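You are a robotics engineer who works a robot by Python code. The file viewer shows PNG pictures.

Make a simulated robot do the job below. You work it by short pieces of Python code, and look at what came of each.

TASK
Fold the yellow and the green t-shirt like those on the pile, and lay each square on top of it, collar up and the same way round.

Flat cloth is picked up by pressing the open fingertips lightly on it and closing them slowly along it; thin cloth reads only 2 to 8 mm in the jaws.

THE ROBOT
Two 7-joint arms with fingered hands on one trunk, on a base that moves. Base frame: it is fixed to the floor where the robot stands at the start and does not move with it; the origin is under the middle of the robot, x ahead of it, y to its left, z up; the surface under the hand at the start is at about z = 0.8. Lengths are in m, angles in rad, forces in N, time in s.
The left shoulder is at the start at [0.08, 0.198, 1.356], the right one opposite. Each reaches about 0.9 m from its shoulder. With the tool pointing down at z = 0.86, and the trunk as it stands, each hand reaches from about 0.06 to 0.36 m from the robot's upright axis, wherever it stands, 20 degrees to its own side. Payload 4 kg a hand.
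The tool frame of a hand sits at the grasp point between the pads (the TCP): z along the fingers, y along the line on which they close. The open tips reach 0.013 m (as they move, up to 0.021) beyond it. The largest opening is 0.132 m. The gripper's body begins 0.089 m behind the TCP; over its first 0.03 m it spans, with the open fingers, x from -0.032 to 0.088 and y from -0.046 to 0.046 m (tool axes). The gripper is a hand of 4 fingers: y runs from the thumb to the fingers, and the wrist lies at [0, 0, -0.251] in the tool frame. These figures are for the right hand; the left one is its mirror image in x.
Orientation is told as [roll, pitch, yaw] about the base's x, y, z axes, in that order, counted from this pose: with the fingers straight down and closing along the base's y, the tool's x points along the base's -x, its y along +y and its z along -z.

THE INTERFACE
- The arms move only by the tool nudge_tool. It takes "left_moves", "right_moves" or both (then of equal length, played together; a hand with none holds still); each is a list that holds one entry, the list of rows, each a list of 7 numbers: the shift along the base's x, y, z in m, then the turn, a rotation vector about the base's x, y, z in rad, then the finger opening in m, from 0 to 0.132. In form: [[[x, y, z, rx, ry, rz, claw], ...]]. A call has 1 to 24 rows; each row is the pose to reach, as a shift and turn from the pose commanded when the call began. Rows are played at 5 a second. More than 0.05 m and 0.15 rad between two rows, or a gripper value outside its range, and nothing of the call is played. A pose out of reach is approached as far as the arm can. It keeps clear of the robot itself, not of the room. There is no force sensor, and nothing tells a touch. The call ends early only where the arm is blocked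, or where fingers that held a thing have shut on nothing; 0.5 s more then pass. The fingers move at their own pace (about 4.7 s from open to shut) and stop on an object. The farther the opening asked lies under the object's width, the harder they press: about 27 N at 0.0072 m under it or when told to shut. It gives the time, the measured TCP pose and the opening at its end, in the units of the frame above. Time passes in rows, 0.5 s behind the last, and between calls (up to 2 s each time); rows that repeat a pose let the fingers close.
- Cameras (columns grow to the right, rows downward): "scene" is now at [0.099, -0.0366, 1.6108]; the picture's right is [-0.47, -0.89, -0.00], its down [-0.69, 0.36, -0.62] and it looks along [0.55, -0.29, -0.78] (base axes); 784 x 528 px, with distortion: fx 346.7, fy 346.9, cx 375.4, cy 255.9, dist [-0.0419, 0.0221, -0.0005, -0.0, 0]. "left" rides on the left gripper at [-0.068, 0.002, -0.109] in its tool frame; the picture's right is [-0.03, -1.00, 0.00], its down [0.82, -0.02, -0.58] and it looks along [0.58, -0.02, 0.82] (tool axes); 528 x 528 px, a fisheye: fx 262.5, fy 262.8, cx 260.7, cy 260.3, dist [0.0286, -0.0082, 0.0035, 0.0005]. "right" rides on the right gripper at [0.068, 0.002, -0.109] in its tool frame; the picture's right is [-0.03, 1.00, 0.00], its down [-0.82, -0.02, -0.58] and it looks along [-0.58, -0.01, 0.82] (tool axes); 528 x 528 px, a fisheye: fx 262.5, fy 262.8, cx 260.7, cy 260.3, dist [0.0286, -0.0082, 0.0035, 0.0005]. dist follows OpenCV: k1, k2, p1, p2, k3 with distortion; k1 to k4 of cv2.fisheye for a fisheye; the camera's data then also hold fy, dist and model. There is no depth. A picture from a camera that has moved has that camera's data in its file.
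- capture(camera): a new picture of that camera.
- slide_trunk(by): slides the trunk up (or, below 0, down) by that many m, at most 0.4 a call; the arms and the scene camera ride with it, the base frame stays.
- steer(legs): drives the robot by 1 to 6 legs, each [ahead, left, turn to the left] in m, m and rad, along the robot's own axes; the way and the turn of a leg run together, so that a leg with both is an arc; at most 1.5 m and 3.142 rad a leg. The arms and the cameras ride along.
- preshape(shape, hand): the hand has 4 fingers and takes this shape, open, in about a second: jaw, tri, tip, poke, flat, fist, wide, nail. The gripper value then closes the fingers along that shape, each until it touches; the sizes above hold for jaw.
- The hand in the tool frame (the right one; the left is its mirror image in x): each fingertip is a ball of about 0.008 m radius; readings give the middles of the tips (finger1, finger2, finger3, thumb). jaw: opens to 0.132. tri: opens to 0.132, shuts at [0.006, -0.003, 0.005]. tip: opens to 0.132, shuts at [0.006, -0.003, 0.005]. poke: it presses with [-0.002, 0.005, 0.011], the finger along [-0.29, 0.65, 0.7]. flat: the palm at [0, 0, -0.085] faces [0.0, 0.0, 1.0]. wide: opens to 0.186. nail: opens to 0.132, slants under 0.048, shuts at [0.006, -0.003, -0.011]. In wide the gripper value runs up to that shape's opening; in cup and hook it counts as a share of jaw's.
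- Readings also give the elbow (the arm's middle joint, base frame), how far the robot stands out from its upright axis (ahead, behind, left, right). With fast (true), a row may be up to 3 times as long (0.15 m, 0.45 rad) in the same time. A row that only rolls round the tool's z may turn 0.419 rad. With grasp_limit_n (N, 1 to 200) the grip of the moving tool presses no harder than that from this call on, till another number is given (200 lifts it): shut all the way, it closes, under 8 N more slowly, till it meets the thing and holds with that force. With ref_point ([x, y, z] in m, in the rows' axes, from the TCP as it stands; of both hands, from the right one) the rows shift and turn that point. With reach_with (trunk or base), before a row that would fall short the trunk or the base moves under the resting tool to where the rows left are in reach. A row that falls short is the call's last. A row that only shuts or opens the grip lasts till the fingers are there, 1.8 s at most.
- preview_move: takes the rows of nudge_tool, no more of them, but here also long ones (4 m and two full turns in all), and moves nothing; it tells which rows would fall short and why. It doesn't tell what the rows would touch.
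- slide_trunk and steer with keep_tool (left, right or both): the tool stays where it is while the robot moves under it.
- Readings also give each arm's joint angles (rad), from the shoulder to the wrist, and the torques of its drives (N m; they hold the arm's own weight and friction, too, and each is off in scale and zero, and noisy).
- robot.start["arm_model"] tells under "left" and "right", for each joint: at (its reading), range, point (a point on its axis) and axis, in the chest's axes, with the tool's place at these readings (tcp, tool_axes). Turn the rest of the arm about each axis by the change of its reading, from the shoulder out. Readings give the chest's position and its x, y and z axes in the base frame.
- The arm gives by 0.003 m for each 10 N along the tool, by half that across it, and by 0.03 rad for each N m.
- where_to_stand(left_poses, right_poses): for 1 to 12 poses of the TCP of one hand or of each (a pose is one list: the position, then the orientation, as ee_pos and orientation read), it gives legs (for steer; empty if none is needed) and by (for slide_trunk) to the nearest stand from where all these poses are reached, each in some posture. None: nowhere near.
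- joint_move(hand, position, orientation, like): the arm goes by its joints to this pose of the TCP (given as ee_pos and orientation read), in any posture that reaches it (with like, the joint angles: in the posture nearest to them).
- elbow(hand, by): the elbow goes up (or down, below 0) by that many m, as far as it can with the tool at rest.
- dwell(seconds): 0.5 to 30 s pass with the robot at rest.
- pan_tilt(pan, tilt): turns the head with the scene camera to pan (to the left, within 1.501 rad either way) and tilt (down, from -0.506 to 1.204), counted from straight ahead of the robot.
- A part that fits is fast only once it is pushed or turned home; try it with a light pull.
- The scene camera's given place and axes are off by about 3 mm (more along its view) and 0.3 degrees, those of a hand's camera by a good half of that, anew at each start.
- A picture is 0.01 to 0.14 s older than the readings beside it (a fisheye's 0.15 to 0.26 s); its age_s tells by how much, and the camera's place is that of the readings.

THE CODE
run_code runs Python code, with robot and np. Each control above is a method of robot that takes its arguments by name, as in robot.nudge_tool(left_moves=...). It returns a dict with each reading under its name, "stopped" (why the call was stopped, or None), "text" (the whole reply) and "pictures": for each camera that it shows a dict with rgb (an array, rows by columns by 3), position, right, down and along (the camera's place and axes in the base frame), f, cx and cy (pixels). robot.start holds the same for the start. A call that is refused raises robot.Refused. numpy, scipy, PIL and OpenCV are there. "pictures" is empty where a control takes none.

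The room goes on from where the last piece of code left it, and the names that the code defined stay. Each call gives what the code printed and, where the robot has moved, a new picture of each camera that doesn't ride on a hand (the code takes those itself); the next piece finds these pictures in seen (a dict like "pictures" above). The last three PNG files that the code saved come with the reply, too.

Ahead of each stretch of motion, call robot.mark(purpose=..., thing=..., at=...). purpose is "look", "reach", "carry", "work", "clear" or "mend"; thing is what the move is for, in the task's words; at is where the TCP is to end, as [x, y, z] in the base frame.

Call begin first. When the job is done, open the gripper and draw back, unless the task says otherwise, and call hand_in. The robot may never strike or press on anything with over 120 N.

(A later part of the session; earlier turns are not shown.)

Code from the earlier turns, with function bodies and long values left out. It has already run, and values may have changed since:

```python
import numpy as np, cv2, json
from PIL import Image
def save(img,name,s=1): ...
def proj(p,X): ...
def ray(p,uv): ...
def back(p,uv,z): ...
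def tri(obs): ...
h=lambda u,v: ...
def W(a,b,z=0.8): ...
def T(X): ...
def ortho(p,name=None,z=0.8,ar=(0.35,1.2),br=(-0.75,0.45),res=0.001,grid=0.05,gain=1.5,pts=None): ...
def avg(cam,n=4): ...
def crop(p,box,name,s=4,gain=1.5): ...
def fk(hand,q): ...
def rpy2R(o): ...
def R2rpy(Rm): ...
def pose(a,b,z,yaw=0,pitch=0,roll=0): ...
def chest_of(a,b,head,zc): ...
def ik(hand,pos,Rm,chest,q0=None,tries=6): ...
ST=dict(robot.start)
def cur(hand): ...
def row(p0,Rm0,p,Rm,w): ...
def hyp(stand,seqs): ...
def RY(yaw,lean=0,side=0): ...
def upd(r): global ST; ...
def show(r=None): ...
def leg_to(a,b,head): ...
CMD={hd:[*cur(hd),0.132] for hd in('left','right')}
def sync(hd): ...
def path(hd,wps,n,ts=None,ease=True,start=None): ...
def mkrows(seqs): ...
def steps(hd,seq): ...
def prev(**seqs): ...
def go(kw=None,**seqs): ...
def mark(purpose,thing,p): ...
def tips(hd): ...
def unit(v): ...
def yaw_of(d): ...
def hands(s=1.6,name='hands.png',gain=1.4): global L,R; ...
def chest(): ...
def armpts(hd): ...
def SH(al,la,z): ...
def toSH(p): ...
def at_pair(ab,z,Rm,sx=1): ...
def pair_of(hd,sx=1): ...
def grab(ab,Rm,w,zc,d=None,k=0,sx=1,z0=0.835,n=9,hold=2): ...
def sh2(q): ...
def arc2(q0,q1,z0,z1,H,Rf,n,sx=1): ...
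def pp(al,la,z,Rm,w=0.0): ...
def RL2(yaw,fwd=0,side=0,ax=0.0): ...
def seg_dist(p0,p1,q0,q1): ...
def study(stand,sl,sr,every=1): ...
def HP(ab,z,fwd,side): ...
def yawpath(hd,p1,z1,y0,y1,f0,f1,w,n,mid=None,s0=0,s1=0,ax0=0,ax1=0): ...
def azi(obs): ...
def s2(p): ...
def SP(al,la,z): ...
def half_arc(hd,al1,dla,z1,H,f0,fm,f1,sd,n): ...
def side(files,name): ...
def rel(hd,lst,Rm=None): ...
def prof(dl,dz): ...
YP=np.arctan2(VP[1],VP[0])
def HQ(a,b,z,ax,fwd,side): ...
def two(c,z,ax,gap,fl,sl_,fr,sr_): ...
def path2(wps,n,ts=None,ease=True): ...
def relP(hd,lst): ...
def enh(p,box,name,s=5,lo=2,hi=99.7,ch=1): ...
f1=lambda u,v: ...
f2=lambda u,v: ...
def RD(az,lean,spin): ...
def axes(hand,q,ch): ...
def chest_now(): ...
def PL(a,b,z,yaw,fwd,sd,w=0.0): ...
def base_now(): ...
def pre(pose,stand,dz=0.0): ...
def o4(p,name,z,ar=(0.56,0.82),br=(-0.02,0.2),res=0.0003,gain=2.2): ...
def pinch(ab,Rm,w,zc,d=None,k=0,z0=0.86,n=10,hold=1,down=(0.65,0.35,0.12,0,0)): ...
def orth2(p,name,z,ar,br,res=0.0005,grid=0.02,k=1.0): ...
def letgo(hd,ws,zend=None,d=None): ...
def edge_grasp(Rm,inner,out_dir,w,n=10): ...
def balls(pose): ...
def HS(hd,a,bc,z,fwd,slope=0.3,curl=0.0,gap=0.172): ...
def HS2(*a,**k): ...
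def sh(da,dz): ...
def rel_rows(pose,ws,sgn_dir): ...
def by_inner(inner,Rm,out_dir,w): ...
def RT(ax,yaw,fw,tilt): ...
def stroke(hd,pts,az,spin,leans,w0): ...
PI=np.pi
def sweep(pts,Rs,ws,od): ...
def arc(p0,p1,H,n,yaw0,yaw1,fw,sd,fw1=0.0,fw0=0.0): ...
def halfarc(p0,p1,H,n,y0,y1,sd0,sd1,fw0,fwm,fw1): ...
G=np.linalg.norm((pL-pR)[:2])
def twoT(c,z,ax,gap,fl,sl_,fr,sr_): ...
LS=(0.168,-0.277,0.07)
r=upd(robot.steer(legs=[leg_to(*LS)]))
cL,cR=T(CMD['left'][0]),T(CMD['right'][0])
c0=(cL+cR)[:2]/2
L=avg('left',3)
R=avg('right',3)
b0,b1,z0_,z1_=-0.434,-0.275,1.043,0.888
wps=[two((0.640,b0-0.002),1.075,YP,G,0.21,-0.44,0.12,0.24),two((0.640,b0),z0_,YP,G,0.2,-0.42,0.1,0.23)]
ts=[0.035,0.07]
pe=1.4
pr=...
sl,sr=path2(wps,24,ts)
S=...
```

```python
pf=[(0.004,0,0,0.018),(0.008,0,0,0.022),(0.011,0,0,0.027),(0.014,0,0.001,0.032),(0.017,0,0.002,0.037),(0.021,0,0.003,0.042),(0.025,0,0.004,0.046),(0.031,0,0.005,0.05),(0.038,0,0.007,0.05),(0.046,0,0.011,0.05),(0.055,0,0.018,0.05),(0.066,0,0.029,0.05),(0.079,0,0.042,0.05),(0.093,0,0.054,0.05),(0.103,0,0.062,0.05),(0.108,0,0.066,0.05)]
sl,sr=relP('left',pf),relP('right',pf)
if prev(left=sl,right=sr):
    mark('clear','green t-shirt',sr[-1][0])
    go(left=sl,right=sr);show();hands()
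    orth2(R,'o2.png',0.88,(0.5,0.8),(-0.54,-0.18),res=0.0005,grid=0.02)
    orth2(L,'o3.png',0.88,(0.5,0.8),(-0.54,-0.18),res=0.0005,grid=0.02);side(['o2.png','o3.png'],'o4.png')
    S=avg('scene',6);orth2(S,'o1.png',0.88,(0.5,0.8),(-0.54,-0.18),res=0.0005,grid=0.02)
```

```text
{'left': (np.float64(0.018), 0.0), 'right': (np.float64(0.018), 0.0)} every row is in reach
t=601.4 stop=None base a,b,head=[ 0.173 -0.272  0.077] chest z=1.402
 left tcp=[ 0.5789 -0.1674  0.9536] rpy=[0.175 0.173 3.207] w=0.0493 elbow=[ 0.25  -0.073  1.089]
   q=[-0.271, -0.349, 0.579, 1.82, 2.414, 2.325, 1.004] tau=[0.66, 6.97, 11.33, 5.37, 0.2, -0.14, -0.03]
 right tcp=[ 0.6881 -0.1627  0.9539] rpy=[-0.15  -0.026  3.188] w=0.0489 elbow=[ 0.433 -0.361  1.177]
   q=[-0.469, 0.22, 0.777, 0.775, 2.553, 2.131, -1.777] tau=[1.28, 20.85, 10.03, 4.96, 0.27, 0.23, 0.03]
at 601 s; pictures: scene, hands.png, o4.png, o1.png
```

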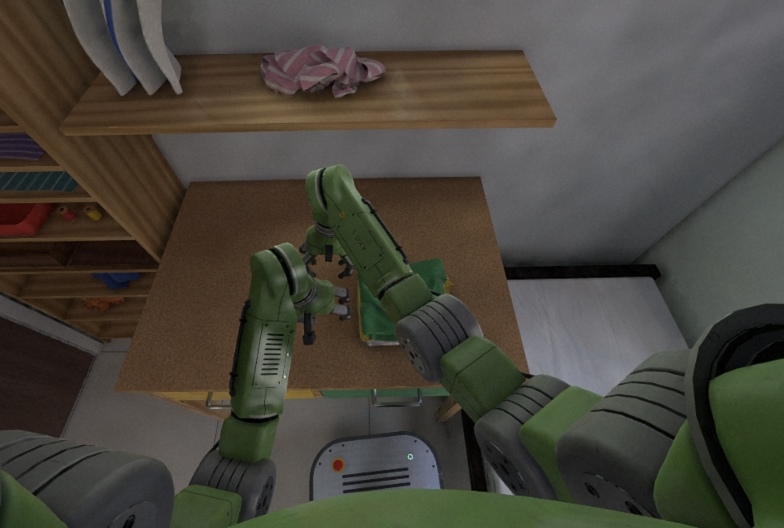

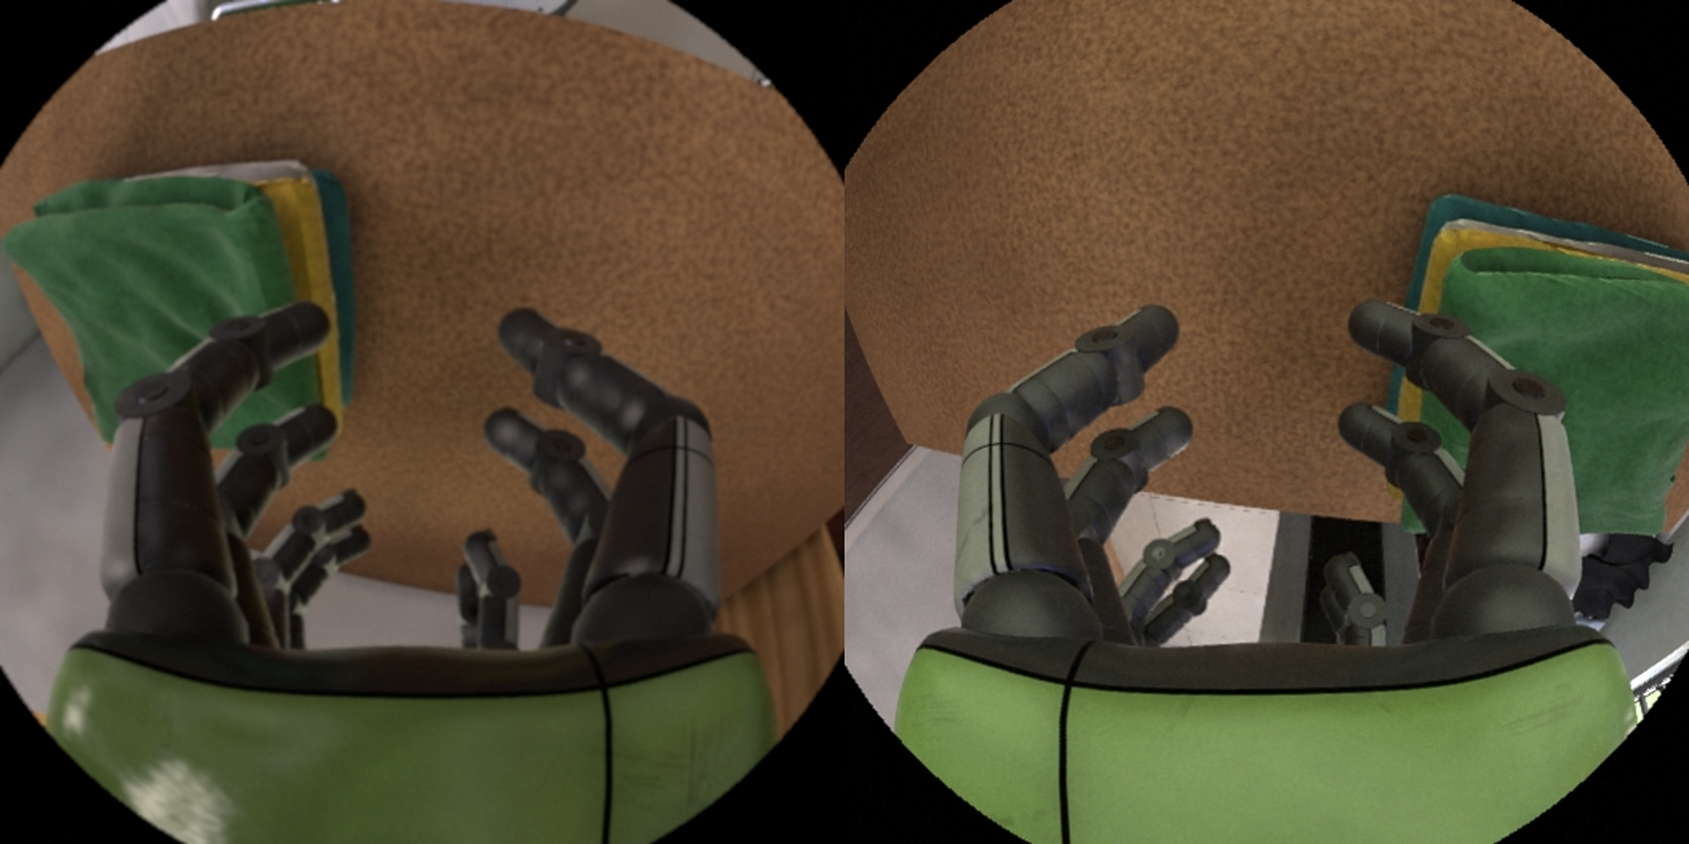

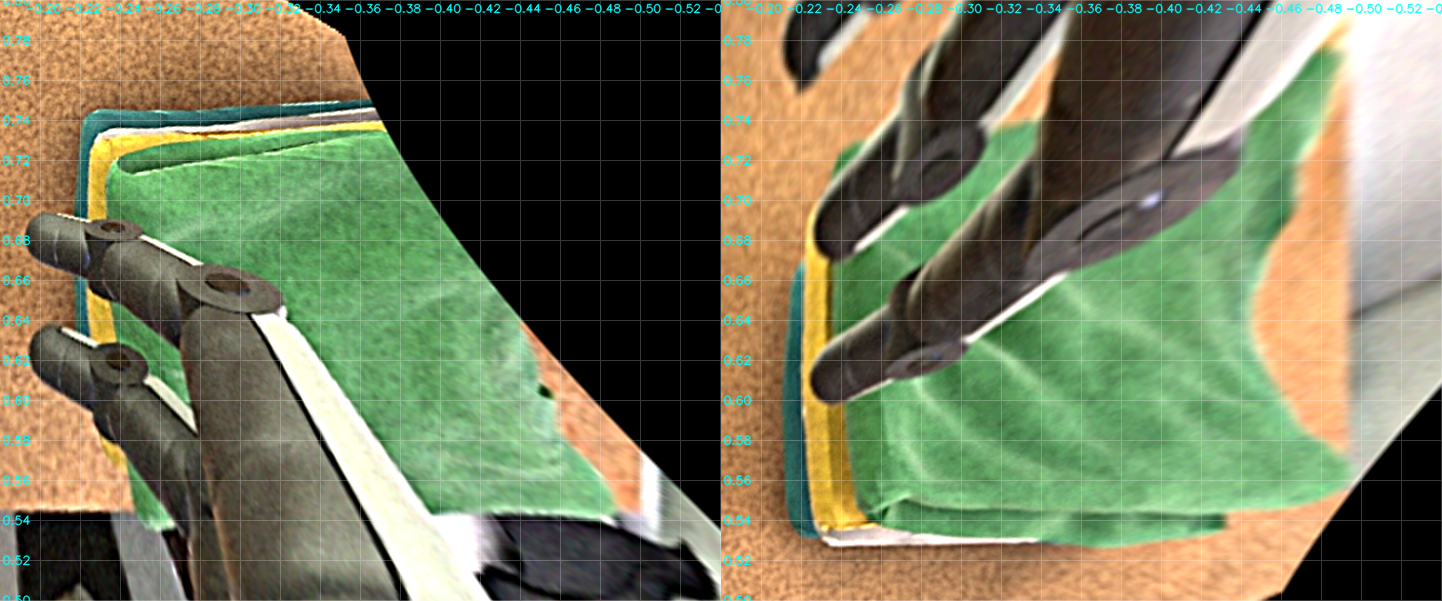

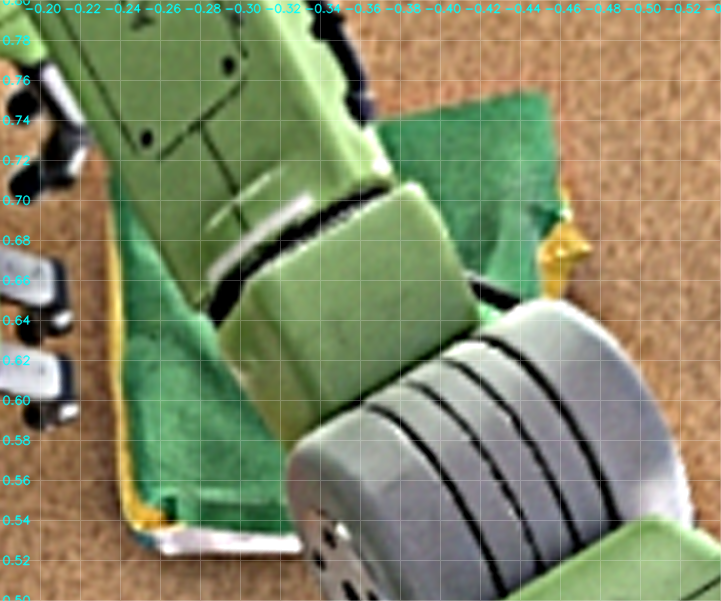

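```python
sr1=path('right',[PL(0.675,-0.24,1.0,2.5,0.1,0.1,0.07),PL(0.66,-0.37,1.025,PI/2+0.1,0.2,0.0,0.09)],14)
sl1=path('left',[PL(0.55,-0.06,1.0,2.6,0.3,-0.1,0.08)],14)
study((*base_now(),1.402),sl1,sr1,every=3)
if prev(left=sl1,right=sr1):
    mark('clear','green t-shirt',W(0.60,-0.57,1.04))
    go(left=sl1,right=sr1)
    Ra=avg('right',4); show()
    save(np.clip(Ra['rgb']*1.7,0,255).astype(np.uint8),'ra.png',2.2)
    orth2(Ra,'o2.png',0.885,(0.5,0.8),(-0.54,-0.18),res=0.0004,grid=0.02)
```

```text
0 l e=0.000 wrist=[ 0.53 -0.13  1.2 ] q=[-0.3 -0.4  0.6  1.8  2.4  2.3  1. ] | r e=0.000 wrist=[ 0.69 -0.21  1.21] q=[-0.5  0.2  0.8  0.8  2.5  2.2 -1.7] gap 0.121
3 l e=0.000 wrist=[ 0.52 -0.11  1.21] q=[-0.2 -0.4  0.6  1.9  2.4  2.4  0.8] | r e=0.000 wrist=[ 0.67 -0.24  1.23] q=[-0.4  0.   0.9  1.   2.4  2.3 -1.5] gap 0.140
6 l e=0.000 wrist=[ 0.51 -0.08  1.22] q=[-0.1 -0.5  0.7  1.9  2.4  2.4  0.5] | r e=0.000 wrist=[ 0.64 -0.28  1.25] q=[-0.4 -0.1  1.   1.1  2.3  2.4 -1.3] gap 0.191
9 l e=0.000 wrist=[ 0.49 -0.06  1.23] q=[-0.  -0.6  0.7  1.9  2.4  2.4  0.3] | r e=0.000 wrist=[ 0.62 -0.32  1.27] q=[-0.3 -0.3  1.1  1.3  2.2  2.5 -1. ] gap 0.262
12 l e=0.000 wrist=[ 0.48 -0.04  1.24] q=[ 0.  -0.6  0.8  2.   2.4  2.3  0.1] | r e=0.000 wrist=[ 0.61 -0.36  1.27] q=[-0.2 -0.3  1.1  1.4  2.1  2.5 -0.9] gap 0.323
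{'left': (np.float64(0.011), 0.056), 'right': (np.float64(0.02), 0.143)} every row is in reach
t=604.7 stop=None base a,b,head=[ 0.173 -0.272  0.077] chest z=1.402
 left tcp=[ 0.5511 -0.0581  0.9993] rpy=[-0.066  0.311  2.591] w=0.0797 elbow=[ 0.202 -0.074  1.105]
   q=[0.073, -0.609, 0.782, 1.965, 2.419, 2.349, 0.068] tau=[0.59, 4.97, 11.17, 5.09, 0.12, -0.13, -0.1]
 right tcp=[ 0.6602 -0.3689  1.0253] rpy=[-0.196  0.017  1.666] w=0.0890 elbow=[ 0.341 -0.442  1.144]
   q=[-0.188, -0.365, 1.093, 1.393, 2.105, 2.499, -0.838] tau=[-0.03, 11.87, 8.84, 4.04, -0.02, 0.05, -0.02]
at 605 s; pictures: scene, ra.png, o2.png
```

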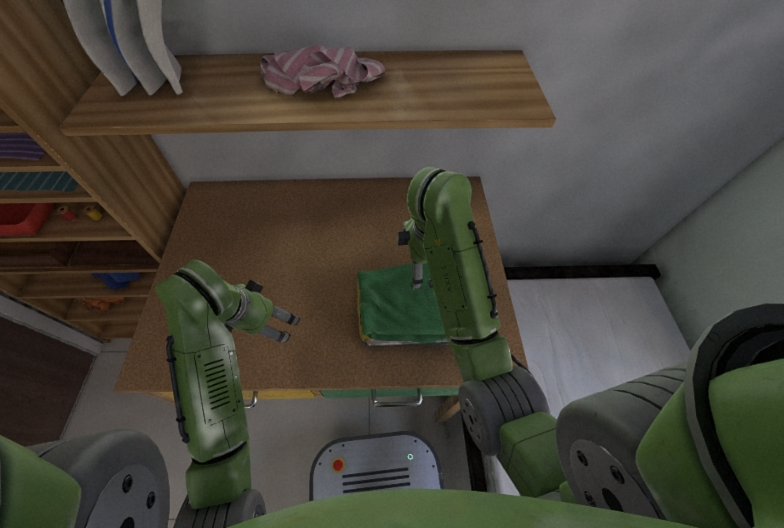

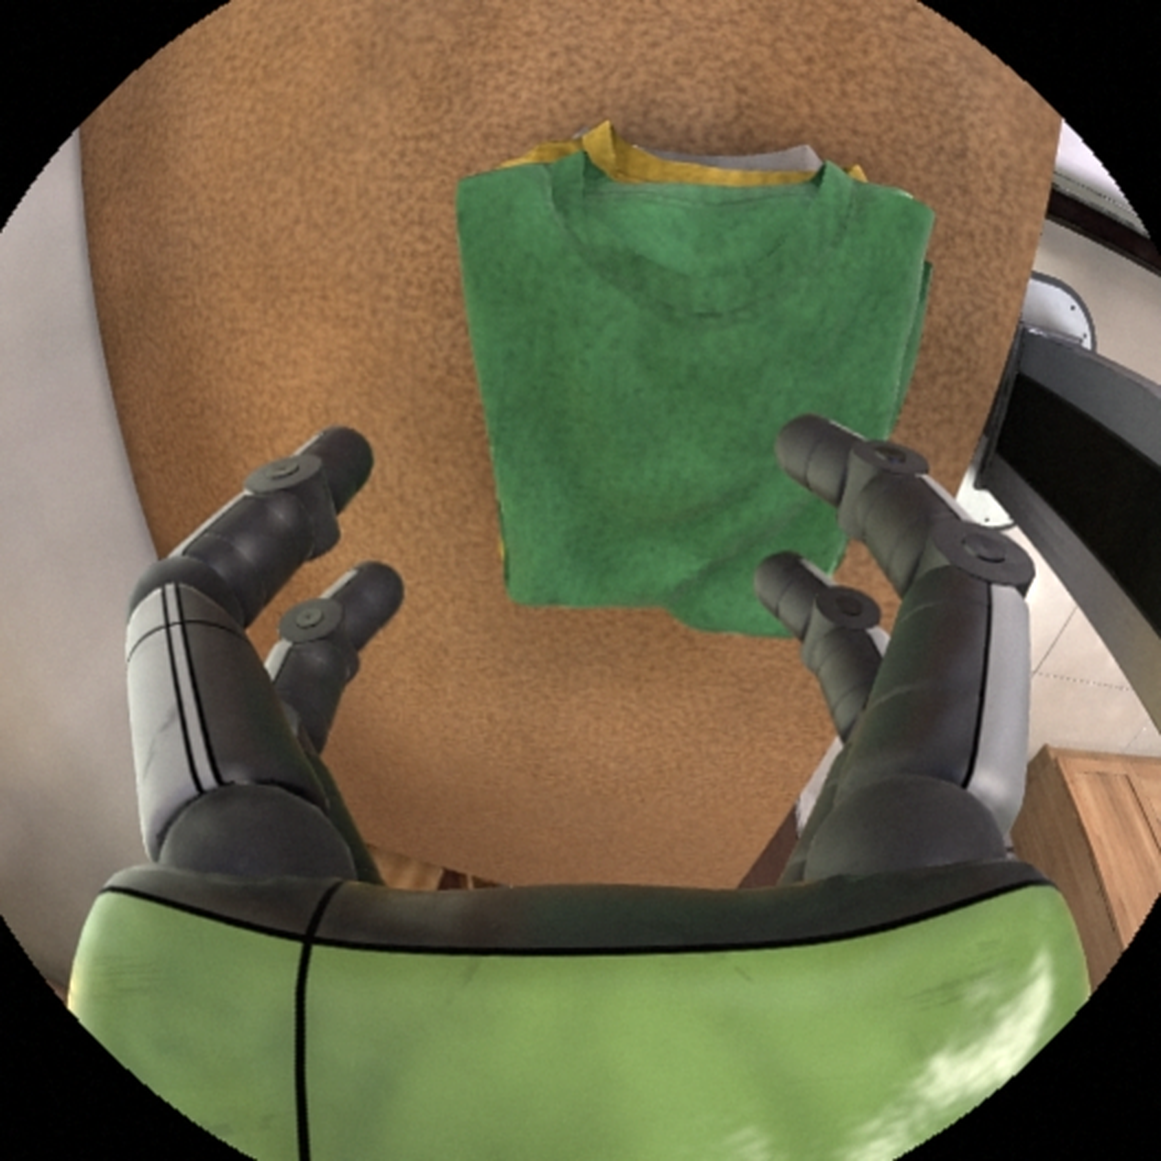

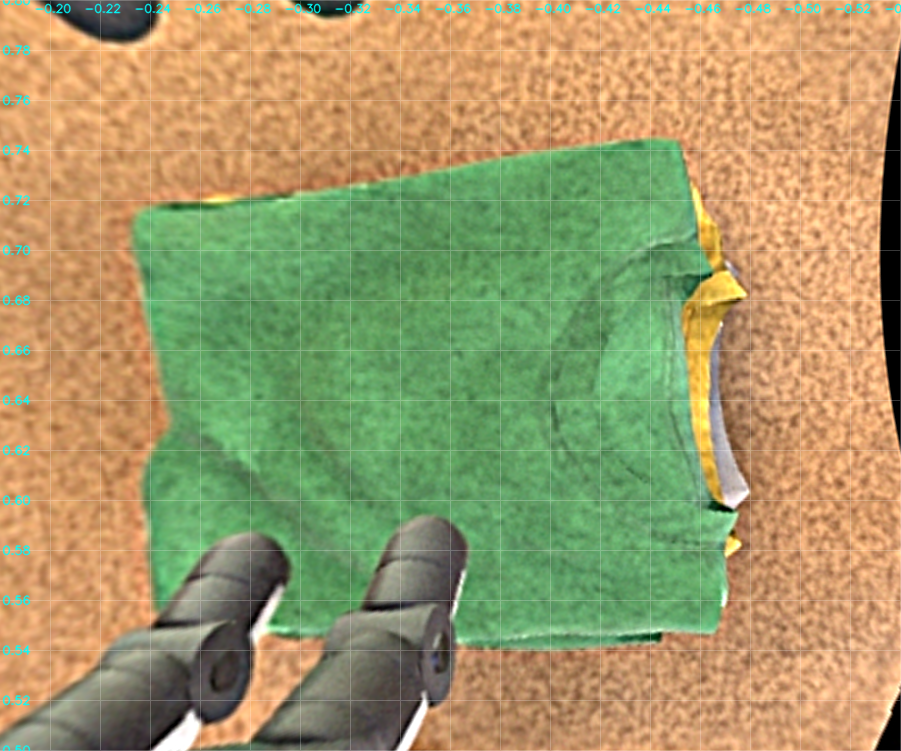

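```python
sr=path('right',[PL(0.60,-0.60,1.03,PI/2+0.1,0.3,0.15,0.10)],10)
if prev(right=sr):
    mark('clear','green t-shirt',sr[-1][0])
    go(right=sr); show()
S=avg('scene',10); L=avg('left',4); R=avg('right',4)
enh(S,(345,245,475,360),'c1.png',8)
Image.fromarray(np.hstack([cv2.resize(np.clip(x['rgb']*1.6,0,255).astype(np.uint8),None,fx=1.7,fy=1.7,interpolation=cv2.INTER_CUBIC) for x in(L,R)])).save('hands.png')
orth2(S,'o1.png',0.88,(0.5,0.8),(-0.54,-0.18),res=0.0004,grid=0.02)
```

```text
{'right': (np.float64(0.03), 0.023)} every row is in reach
t=607.7 stop=None base a,b,head=[ 0.173 -0.272  0.077] chest z=1.402
 left tcp=[ 0.5511 -0.0586  0.9994] rpy=[-0.068  0.309  2.591] w=0.0797 elbow=[ 0.202 -0.074  1.105]
   q=[0.072, -0.609, 0.782, 1.965, 2.417, 2.351, 0.068] tau=[0.52, 4.66, 10.91, 5.35, 0.22, -0.11, -0.04]
 right tcp=[ 0.6004 -0.5987  1.0296] rpy=[-0.311 -0.115  1.689] w=0.1001 elbow=[ 0.291 -0.481  1.142]
   q=[0.658, -0.576, 1.168, 1.517, 2.471, 2.485, -1.522] tau=[0.19, 8.79, 8.58, 4.81, 0.61, 0.18, 0.11]
at 608 s; pictures: scene, c1.png, hands.png, o1.png
```

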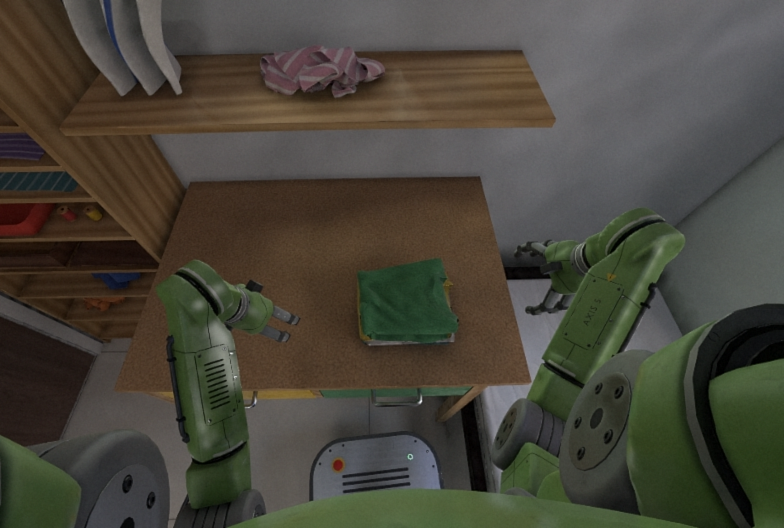

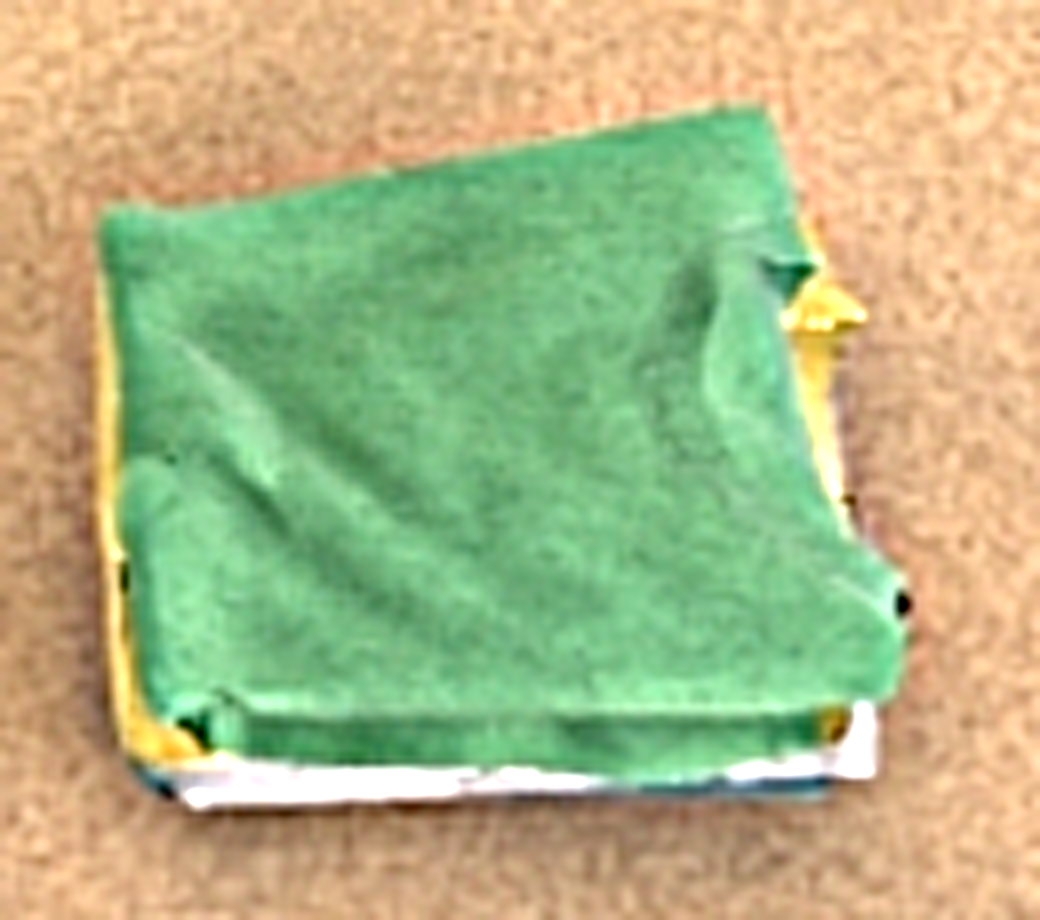

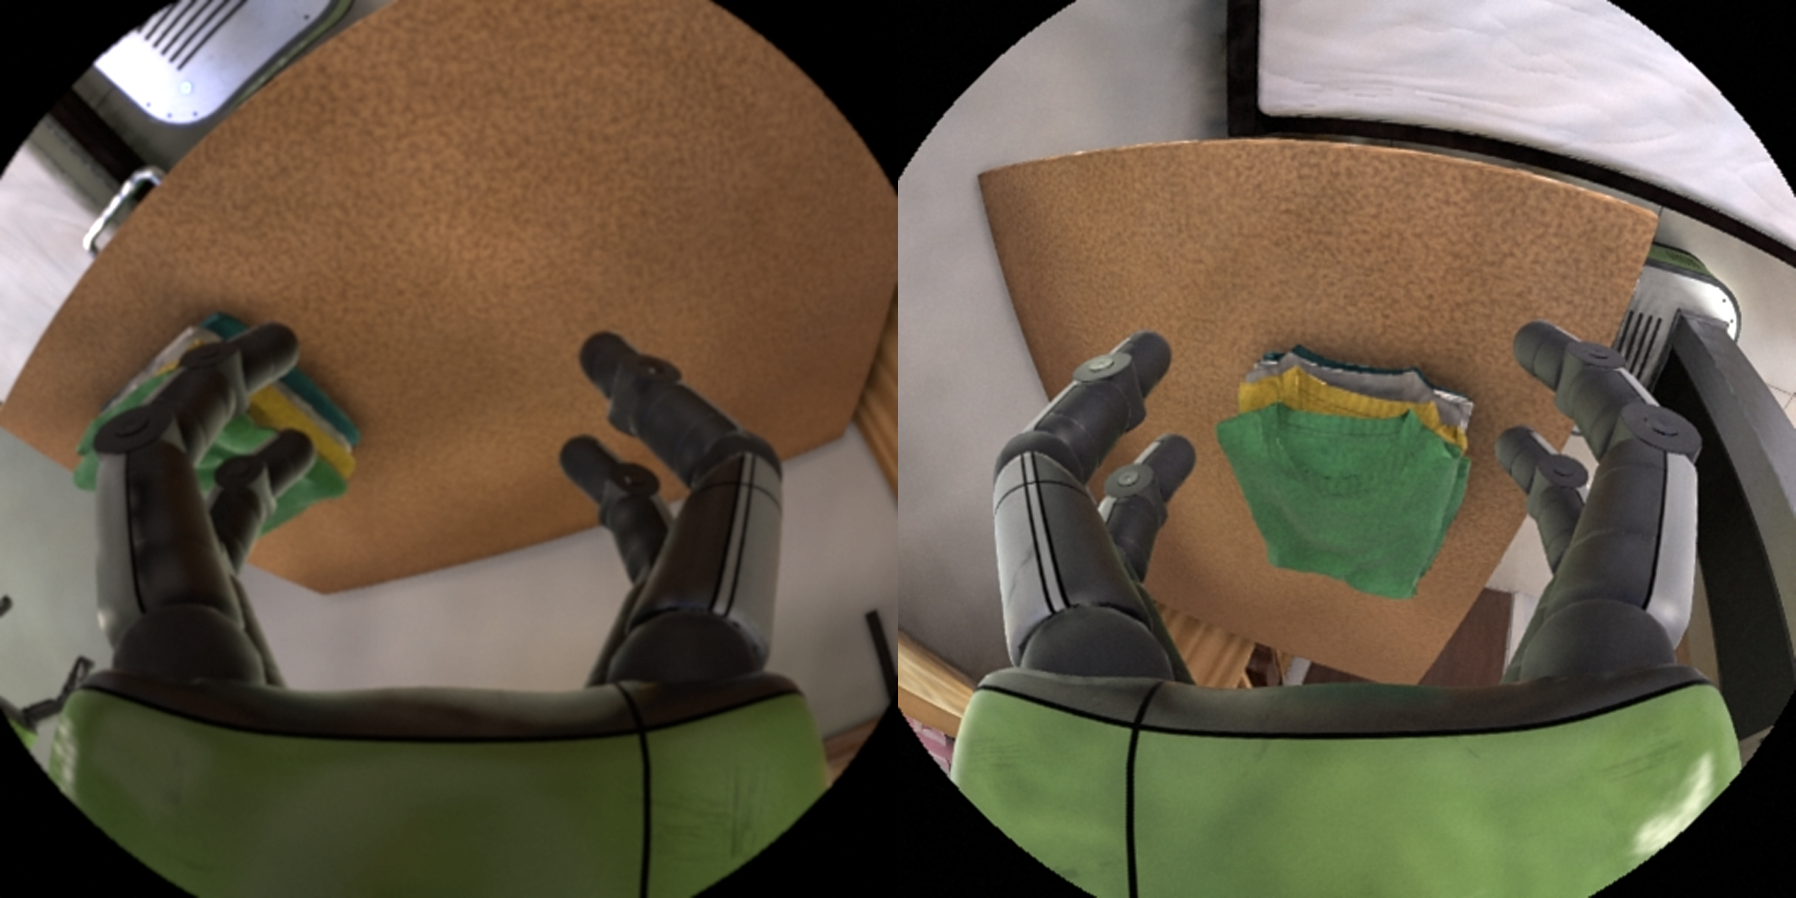

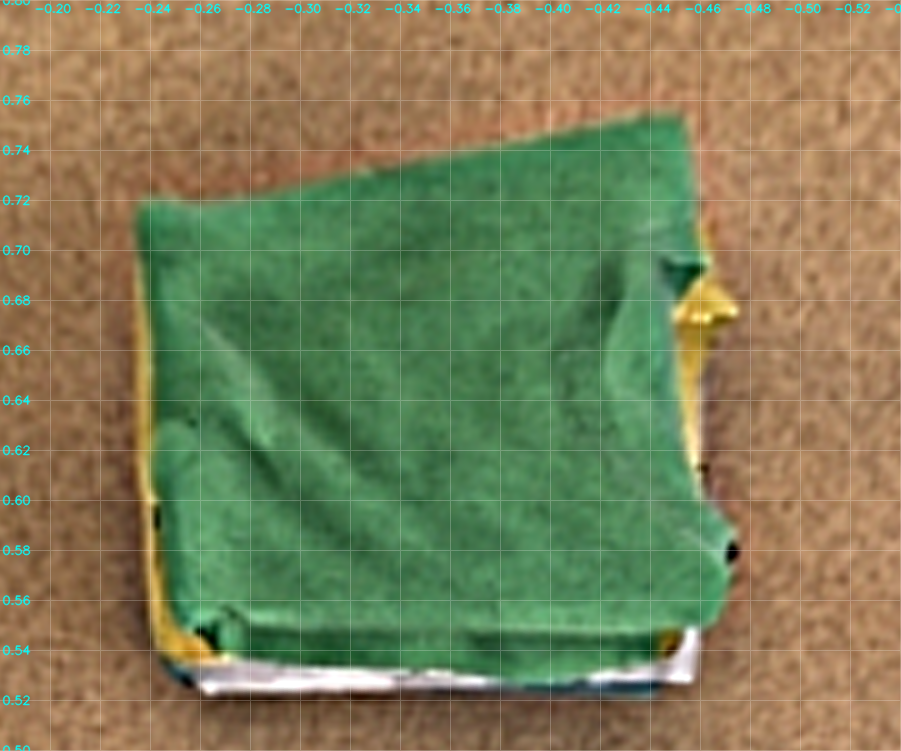

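```python
sa=lambda u,v:(345+u/8,245+v/8); ra=lambda u,v:(u/2.2,v/2.2); rb=lambda u,v:((u-898)/1.7,v/1.7)
P={}
for nm,obs in[('far shoulder',[(S,sa(765,105)),(Ra,ra(458,180)),(R,rb(1217,425))]),
              ('near shoulder',[(S,sa(895,695)),(Ra,ra(933,210))]),
              ('far fold',[(S,sa(105,212)),(Ra,ra(510,600)),(R,rb(1270,565))]),
              ('near fold',[(S,sa(190,695)),(R,rb(1412,596))]),
              ('fold bump',[(S,sa(150,462)),(Ra,ra(690,628)),(R,rb(1352,586))]),
              ('far neck',[(S,sa(815,268)),(Ra,ra(583,152)),(R,rb(1278,403))]),
              ('near neck',[(Ra,ra(830,160)),(R,rb(1410,410))]),
              ('yellow far neck',[(S,sa(866,318)),(Ra,ra(609,121)),(R,rb(1295,366))]),
              ('grey near corner',[(S,sa(875,775)),(R,rb(1474,402))])]:
    X,e=tri(obs); P[nm]=T(X); print(nm,np.round(T(X),3),np.round(np.abs(e).max(),1))
c=np.mean([P[k][:2] for k in('far shoulder','near shoulder','far fold','near fold')],axis=0)
ax=(P['far fold']+P['near fold']-P['far shoulder']-P['near shoulder'])[:2]/2
print('centre',c,'axis deg',np.degrees(np.arctan2(-ax[0],ax[1])),'len',np.linalg.norm(ax),'pile axis deg',np.degrees(YP))
enh(R,(170,190,350,365),'c2.png',6)
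enh(L,(30,170,230,330),'c3.png',6)
```

```text
far shoulder [ 0.737 -0.449  0.903] 0.8
near shoulder [ 0.548 -0.466  0.886] 0.1
far fold [ 0.711 -0.239  0.893] 1.7
near fold [ 0.548 -0.263  0.894] 0.6
fold bump [ 0.615 -0.252  0.9  ] 2.4
far neck [ 0.693 -0.464  0.877] 0.7
near neck [ 0.591 -0.478  0.866] 1.1
yellow far neck [ 0.688 -0.484  0.852] 1.2
grey near corner [ 0.545 -0.471  0.826] 0.2
centre [ 0.6359501  -0.35426772] axis deg 3.549357045803581 len 0.2070138012181243 pile axis deg 2.5765718302688305
at 608 s; pictures: c2.png, c3.png
```

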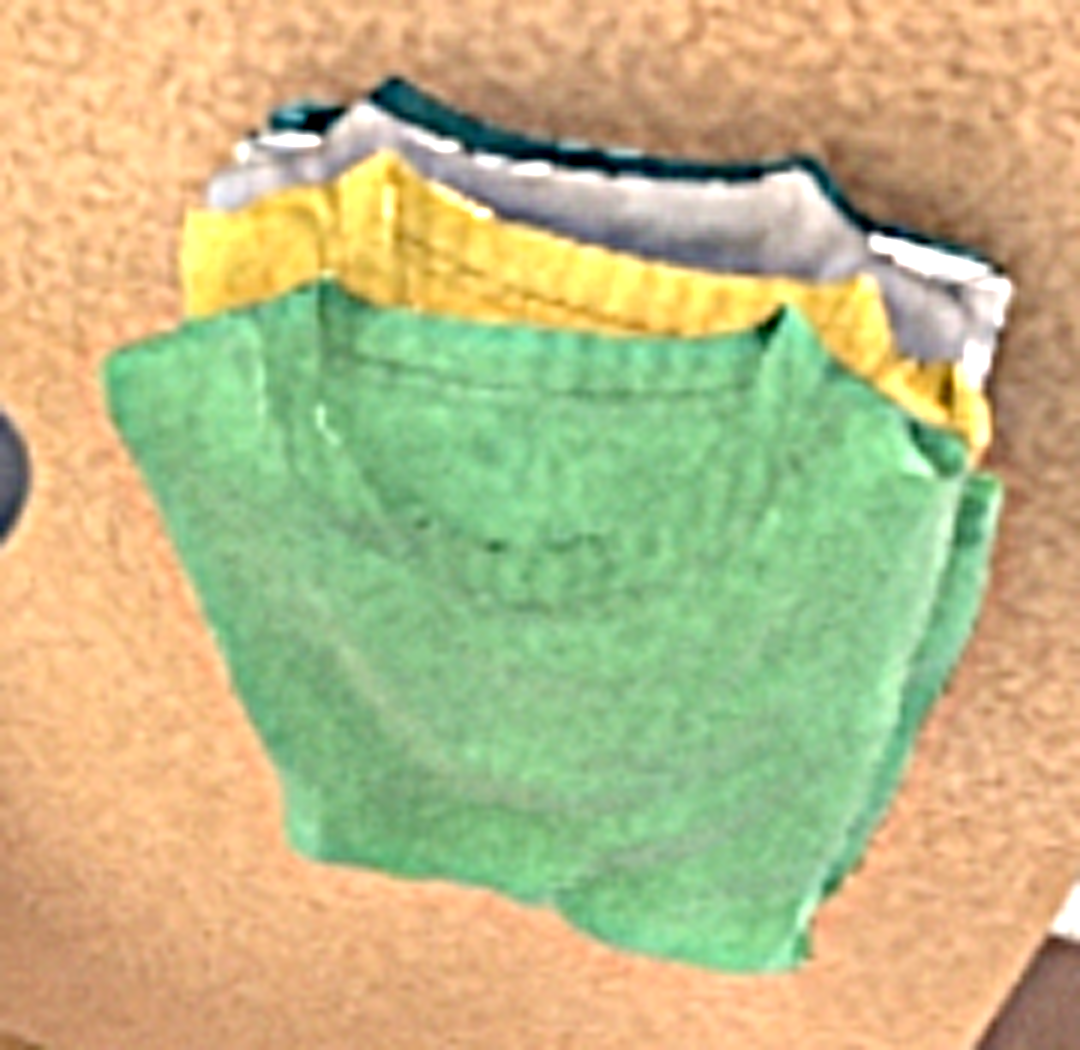

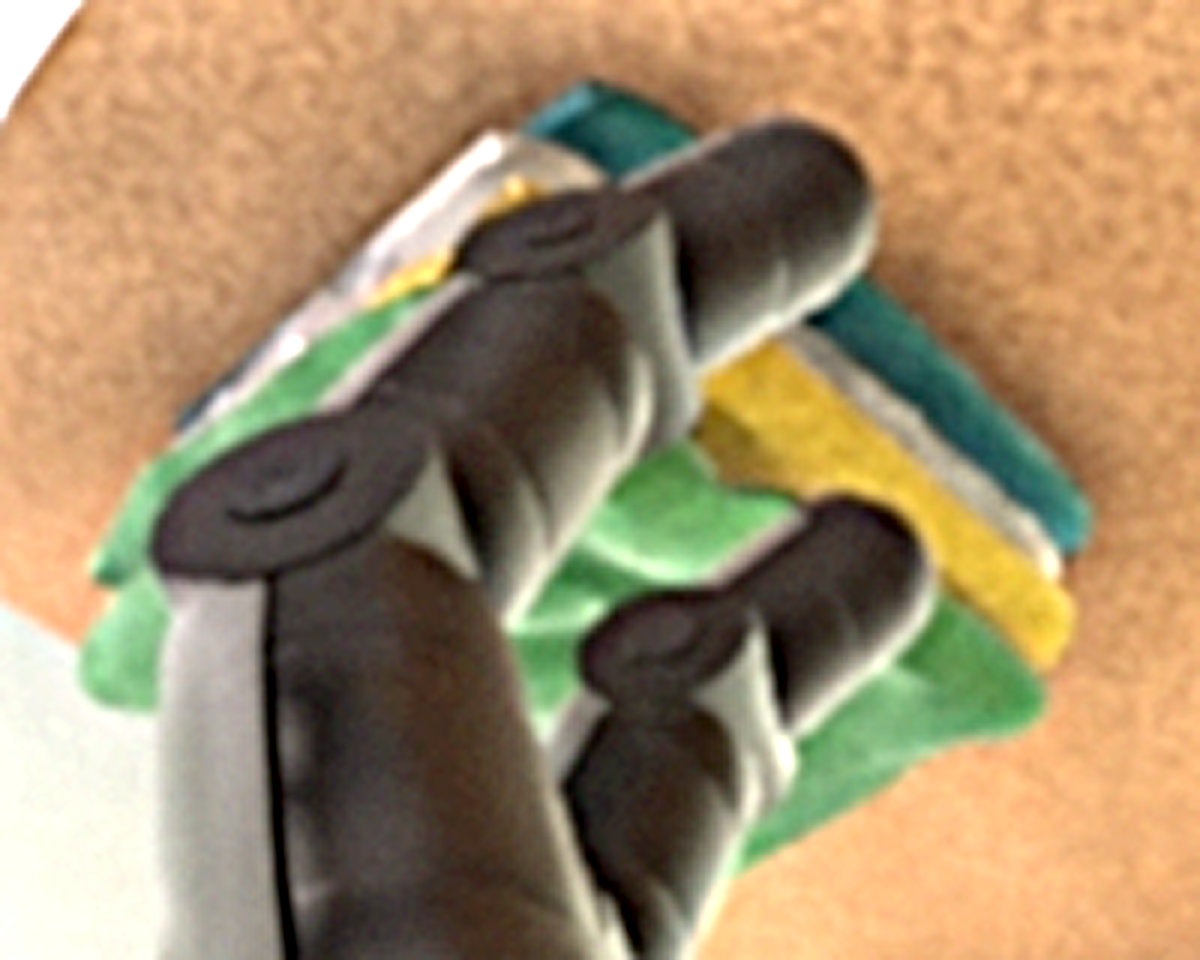

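```python
def samp(p,X):
    uv=np.array(proj(p,X.reshape(-1,3))).reshape(X.shape[:-1]+(2,)).astype(np.float32)
    g=p['rgb'][...,1].astype(np.float32); g=np.log(g+5); g=cv2.GaussianBlur(g,(0,0),0.7)-cv2.GaussianBlur(g,(0,0),3.5)
    return cv2.remap(g,uv[...,0],uv[...,1],cv2.INTER_LINEAR)
aa,bb=np.meshgrid(np.arange(0.73,0.55,-0.001),np.arange(-0.245,-0.465,-0.001),indexing='ij')
zs=np.arange(0.86,0.93,0.001); sc=[]
for z in zs:
    X=W(aa.ravel(),bb.ravel(),np.full(aa.size,z)).reshape(aa.shape+(3,))
    A,B=samp(Ra,X),samp(R,X); f=lambda x:cv2.GaussianBlur(x,(0,0),9)
    sc.append(f(A*B)/np.sqrt(f(A*A)*f(B*B)+1e-12))
sc=np.array(sc); Z=zs[sc.argmax(0)]; Q=sc.max(0)
np.set_printoptions(linewidth=200)
print(np.round(bb[0,10::25],3))
for i in range(10,aa.shape[0],20): print(round(aa[i,0],3),np.round(Z[i,10::25],3),np.round(Q[i,10::25],1))
```

```text
[-0.255 -0.28  -0.305 -0.33  -0.355 -0.38  -0.405 -0.43  -0.455]
0.72 [0.898 0.86  0.899 0.901 0.897 0.897 0.899 0.904 0.9  ] [0.4 0.2 0.4 0.4 0.5 0.6 0.3 0.5 0.3]
0.7 [0.892 0.895 0.899 0.891 0.894 0.86  0.903 0.903 0.886] [0.4 0.3 0.4 0.4 0.4 0.3 0.3 0.4 0.4]
0.68 [0.863 0.888 0.888 0.889 0.893 0.902 0.904 0.903 0.888] [0.3 0.5 0.4 0.4 0.2 0.3 0.6 0.3 0.5]
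0.66 [0.87  0.887 0.892 0.895 0.899 0.901 0.901 0.887 0.887] [0.4 0.4 0.3 0.4 0.3 0.6 0.6 0.3 0.4]
0.64 [0.899 0.893 0.891 0.897 0.897 0.902 0.9   0.887 0.877] [0.2 0.6 0.4 0.4 0.4 0.5 0.6 0.3 0.4]
0.62 [0.896 0.896 0.893 0.896 0.899 0.901 0.9   0.895 0.876] [0.2 0.7 0.5 0.5 0.4 0.5 0.5 0.3 0.5]
0.6 [0.895 0.894 0.893 0.895 0.897 0.9   0.899 0.896 0.878] [0.4 0.5 0.5 0.6 0.2 0.4 0.6 0.3 0.3]
0.58 [0.892 0.891 0.89  0.928 0.884 0.896 0.896 0.896 0.881] [0.3 0.2 0.2 0.1 0.2 0.2 0.5 0.4 0.3]
0.56 [0.909 0.891 0.891 0.885 0.888 0.903 0.894 0.894 0.894] [0.3 0.2 0.3 0.4 0.4 0.2 0.8 0.6 0.8]
at 608 s; pictures: none, as the robot has not moved
```

```python
S0=robot.start['pictures']['scene']
ortho(S0,'o2.png',z=1.215,ar=(0.82,1.2),br=(-0.6,0.4),res=0.0012,grid=0.1)
ortho(S,'o3.png',z=1.215,ar=(0.82,1.2),br=(-0.6,0.4),res=0.0012,grid=0.1); side(['o2.png','o3.png'],'o4.png')
Image.fromarray(np.hstack([np.clip(S0['rgb']*1.4,0,255).astype(np.uint8),np.clip(S['rgb']*1.4,0,255).astype(np.uint8)])).save('cmp.png')
ortho(S0,'o2.png',z=0.83,ar=(0.5,0.8),br=(-0.54,-0.18),res=0.0005,grid=0.02,gain=1.6)
print(ST['left_width'],ST['right_width'])
```

```text
0.0797 0.1001
at 608 s; pictures: o4.png, cmp.png, o2.png
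```

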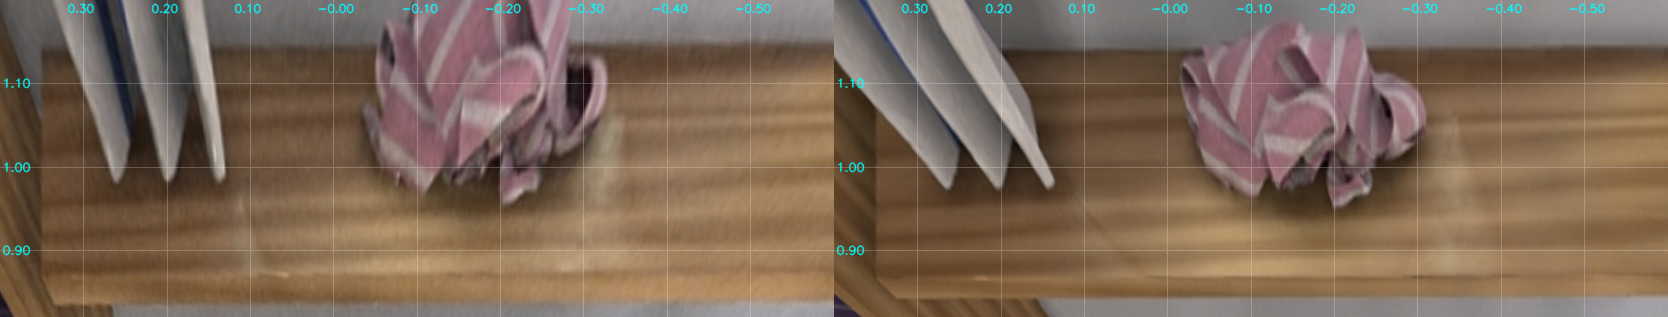

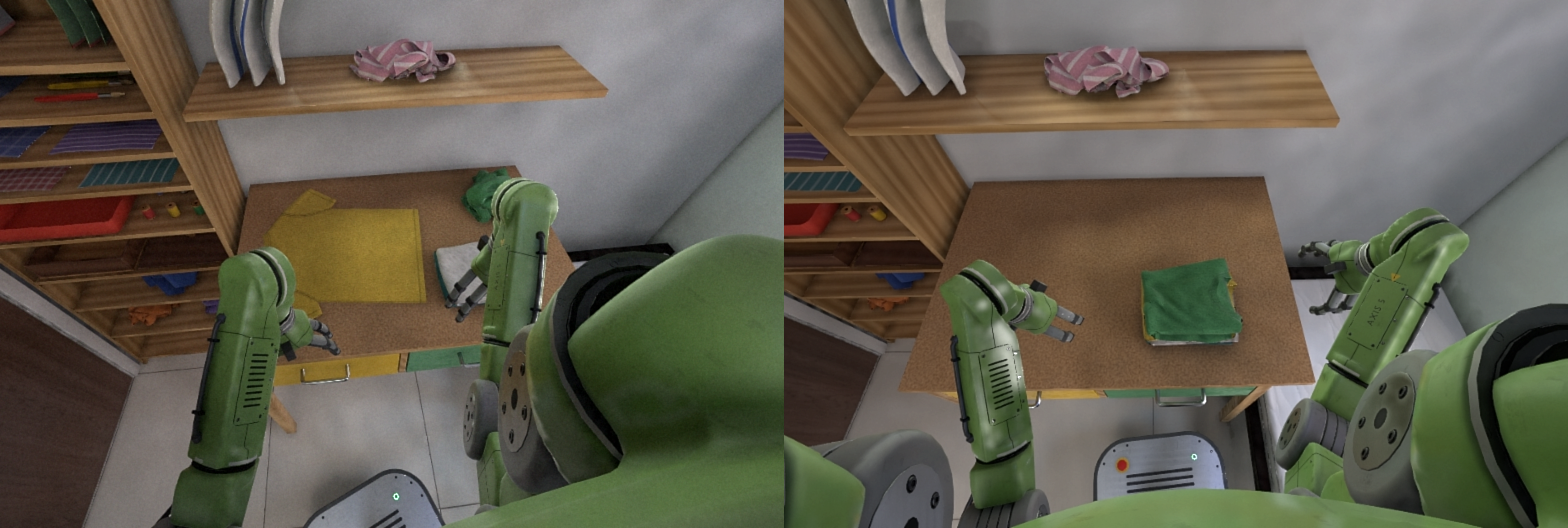

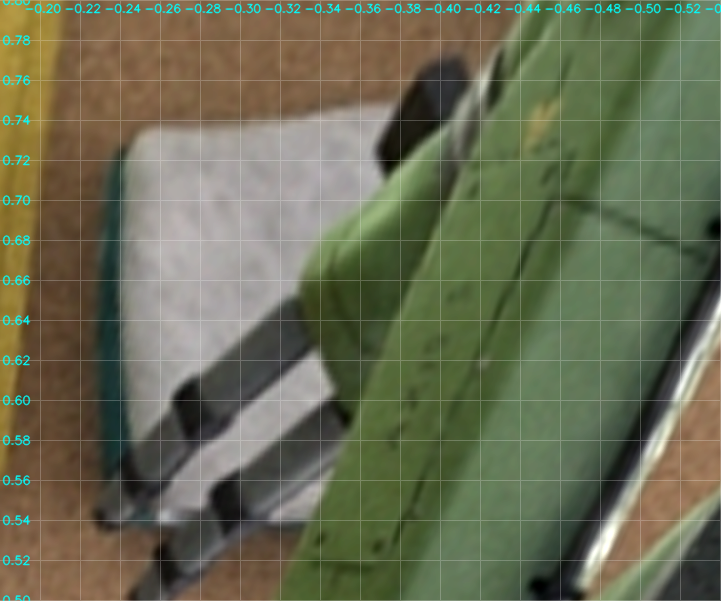

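Request:
hand_in()

```text
Handed in.
```

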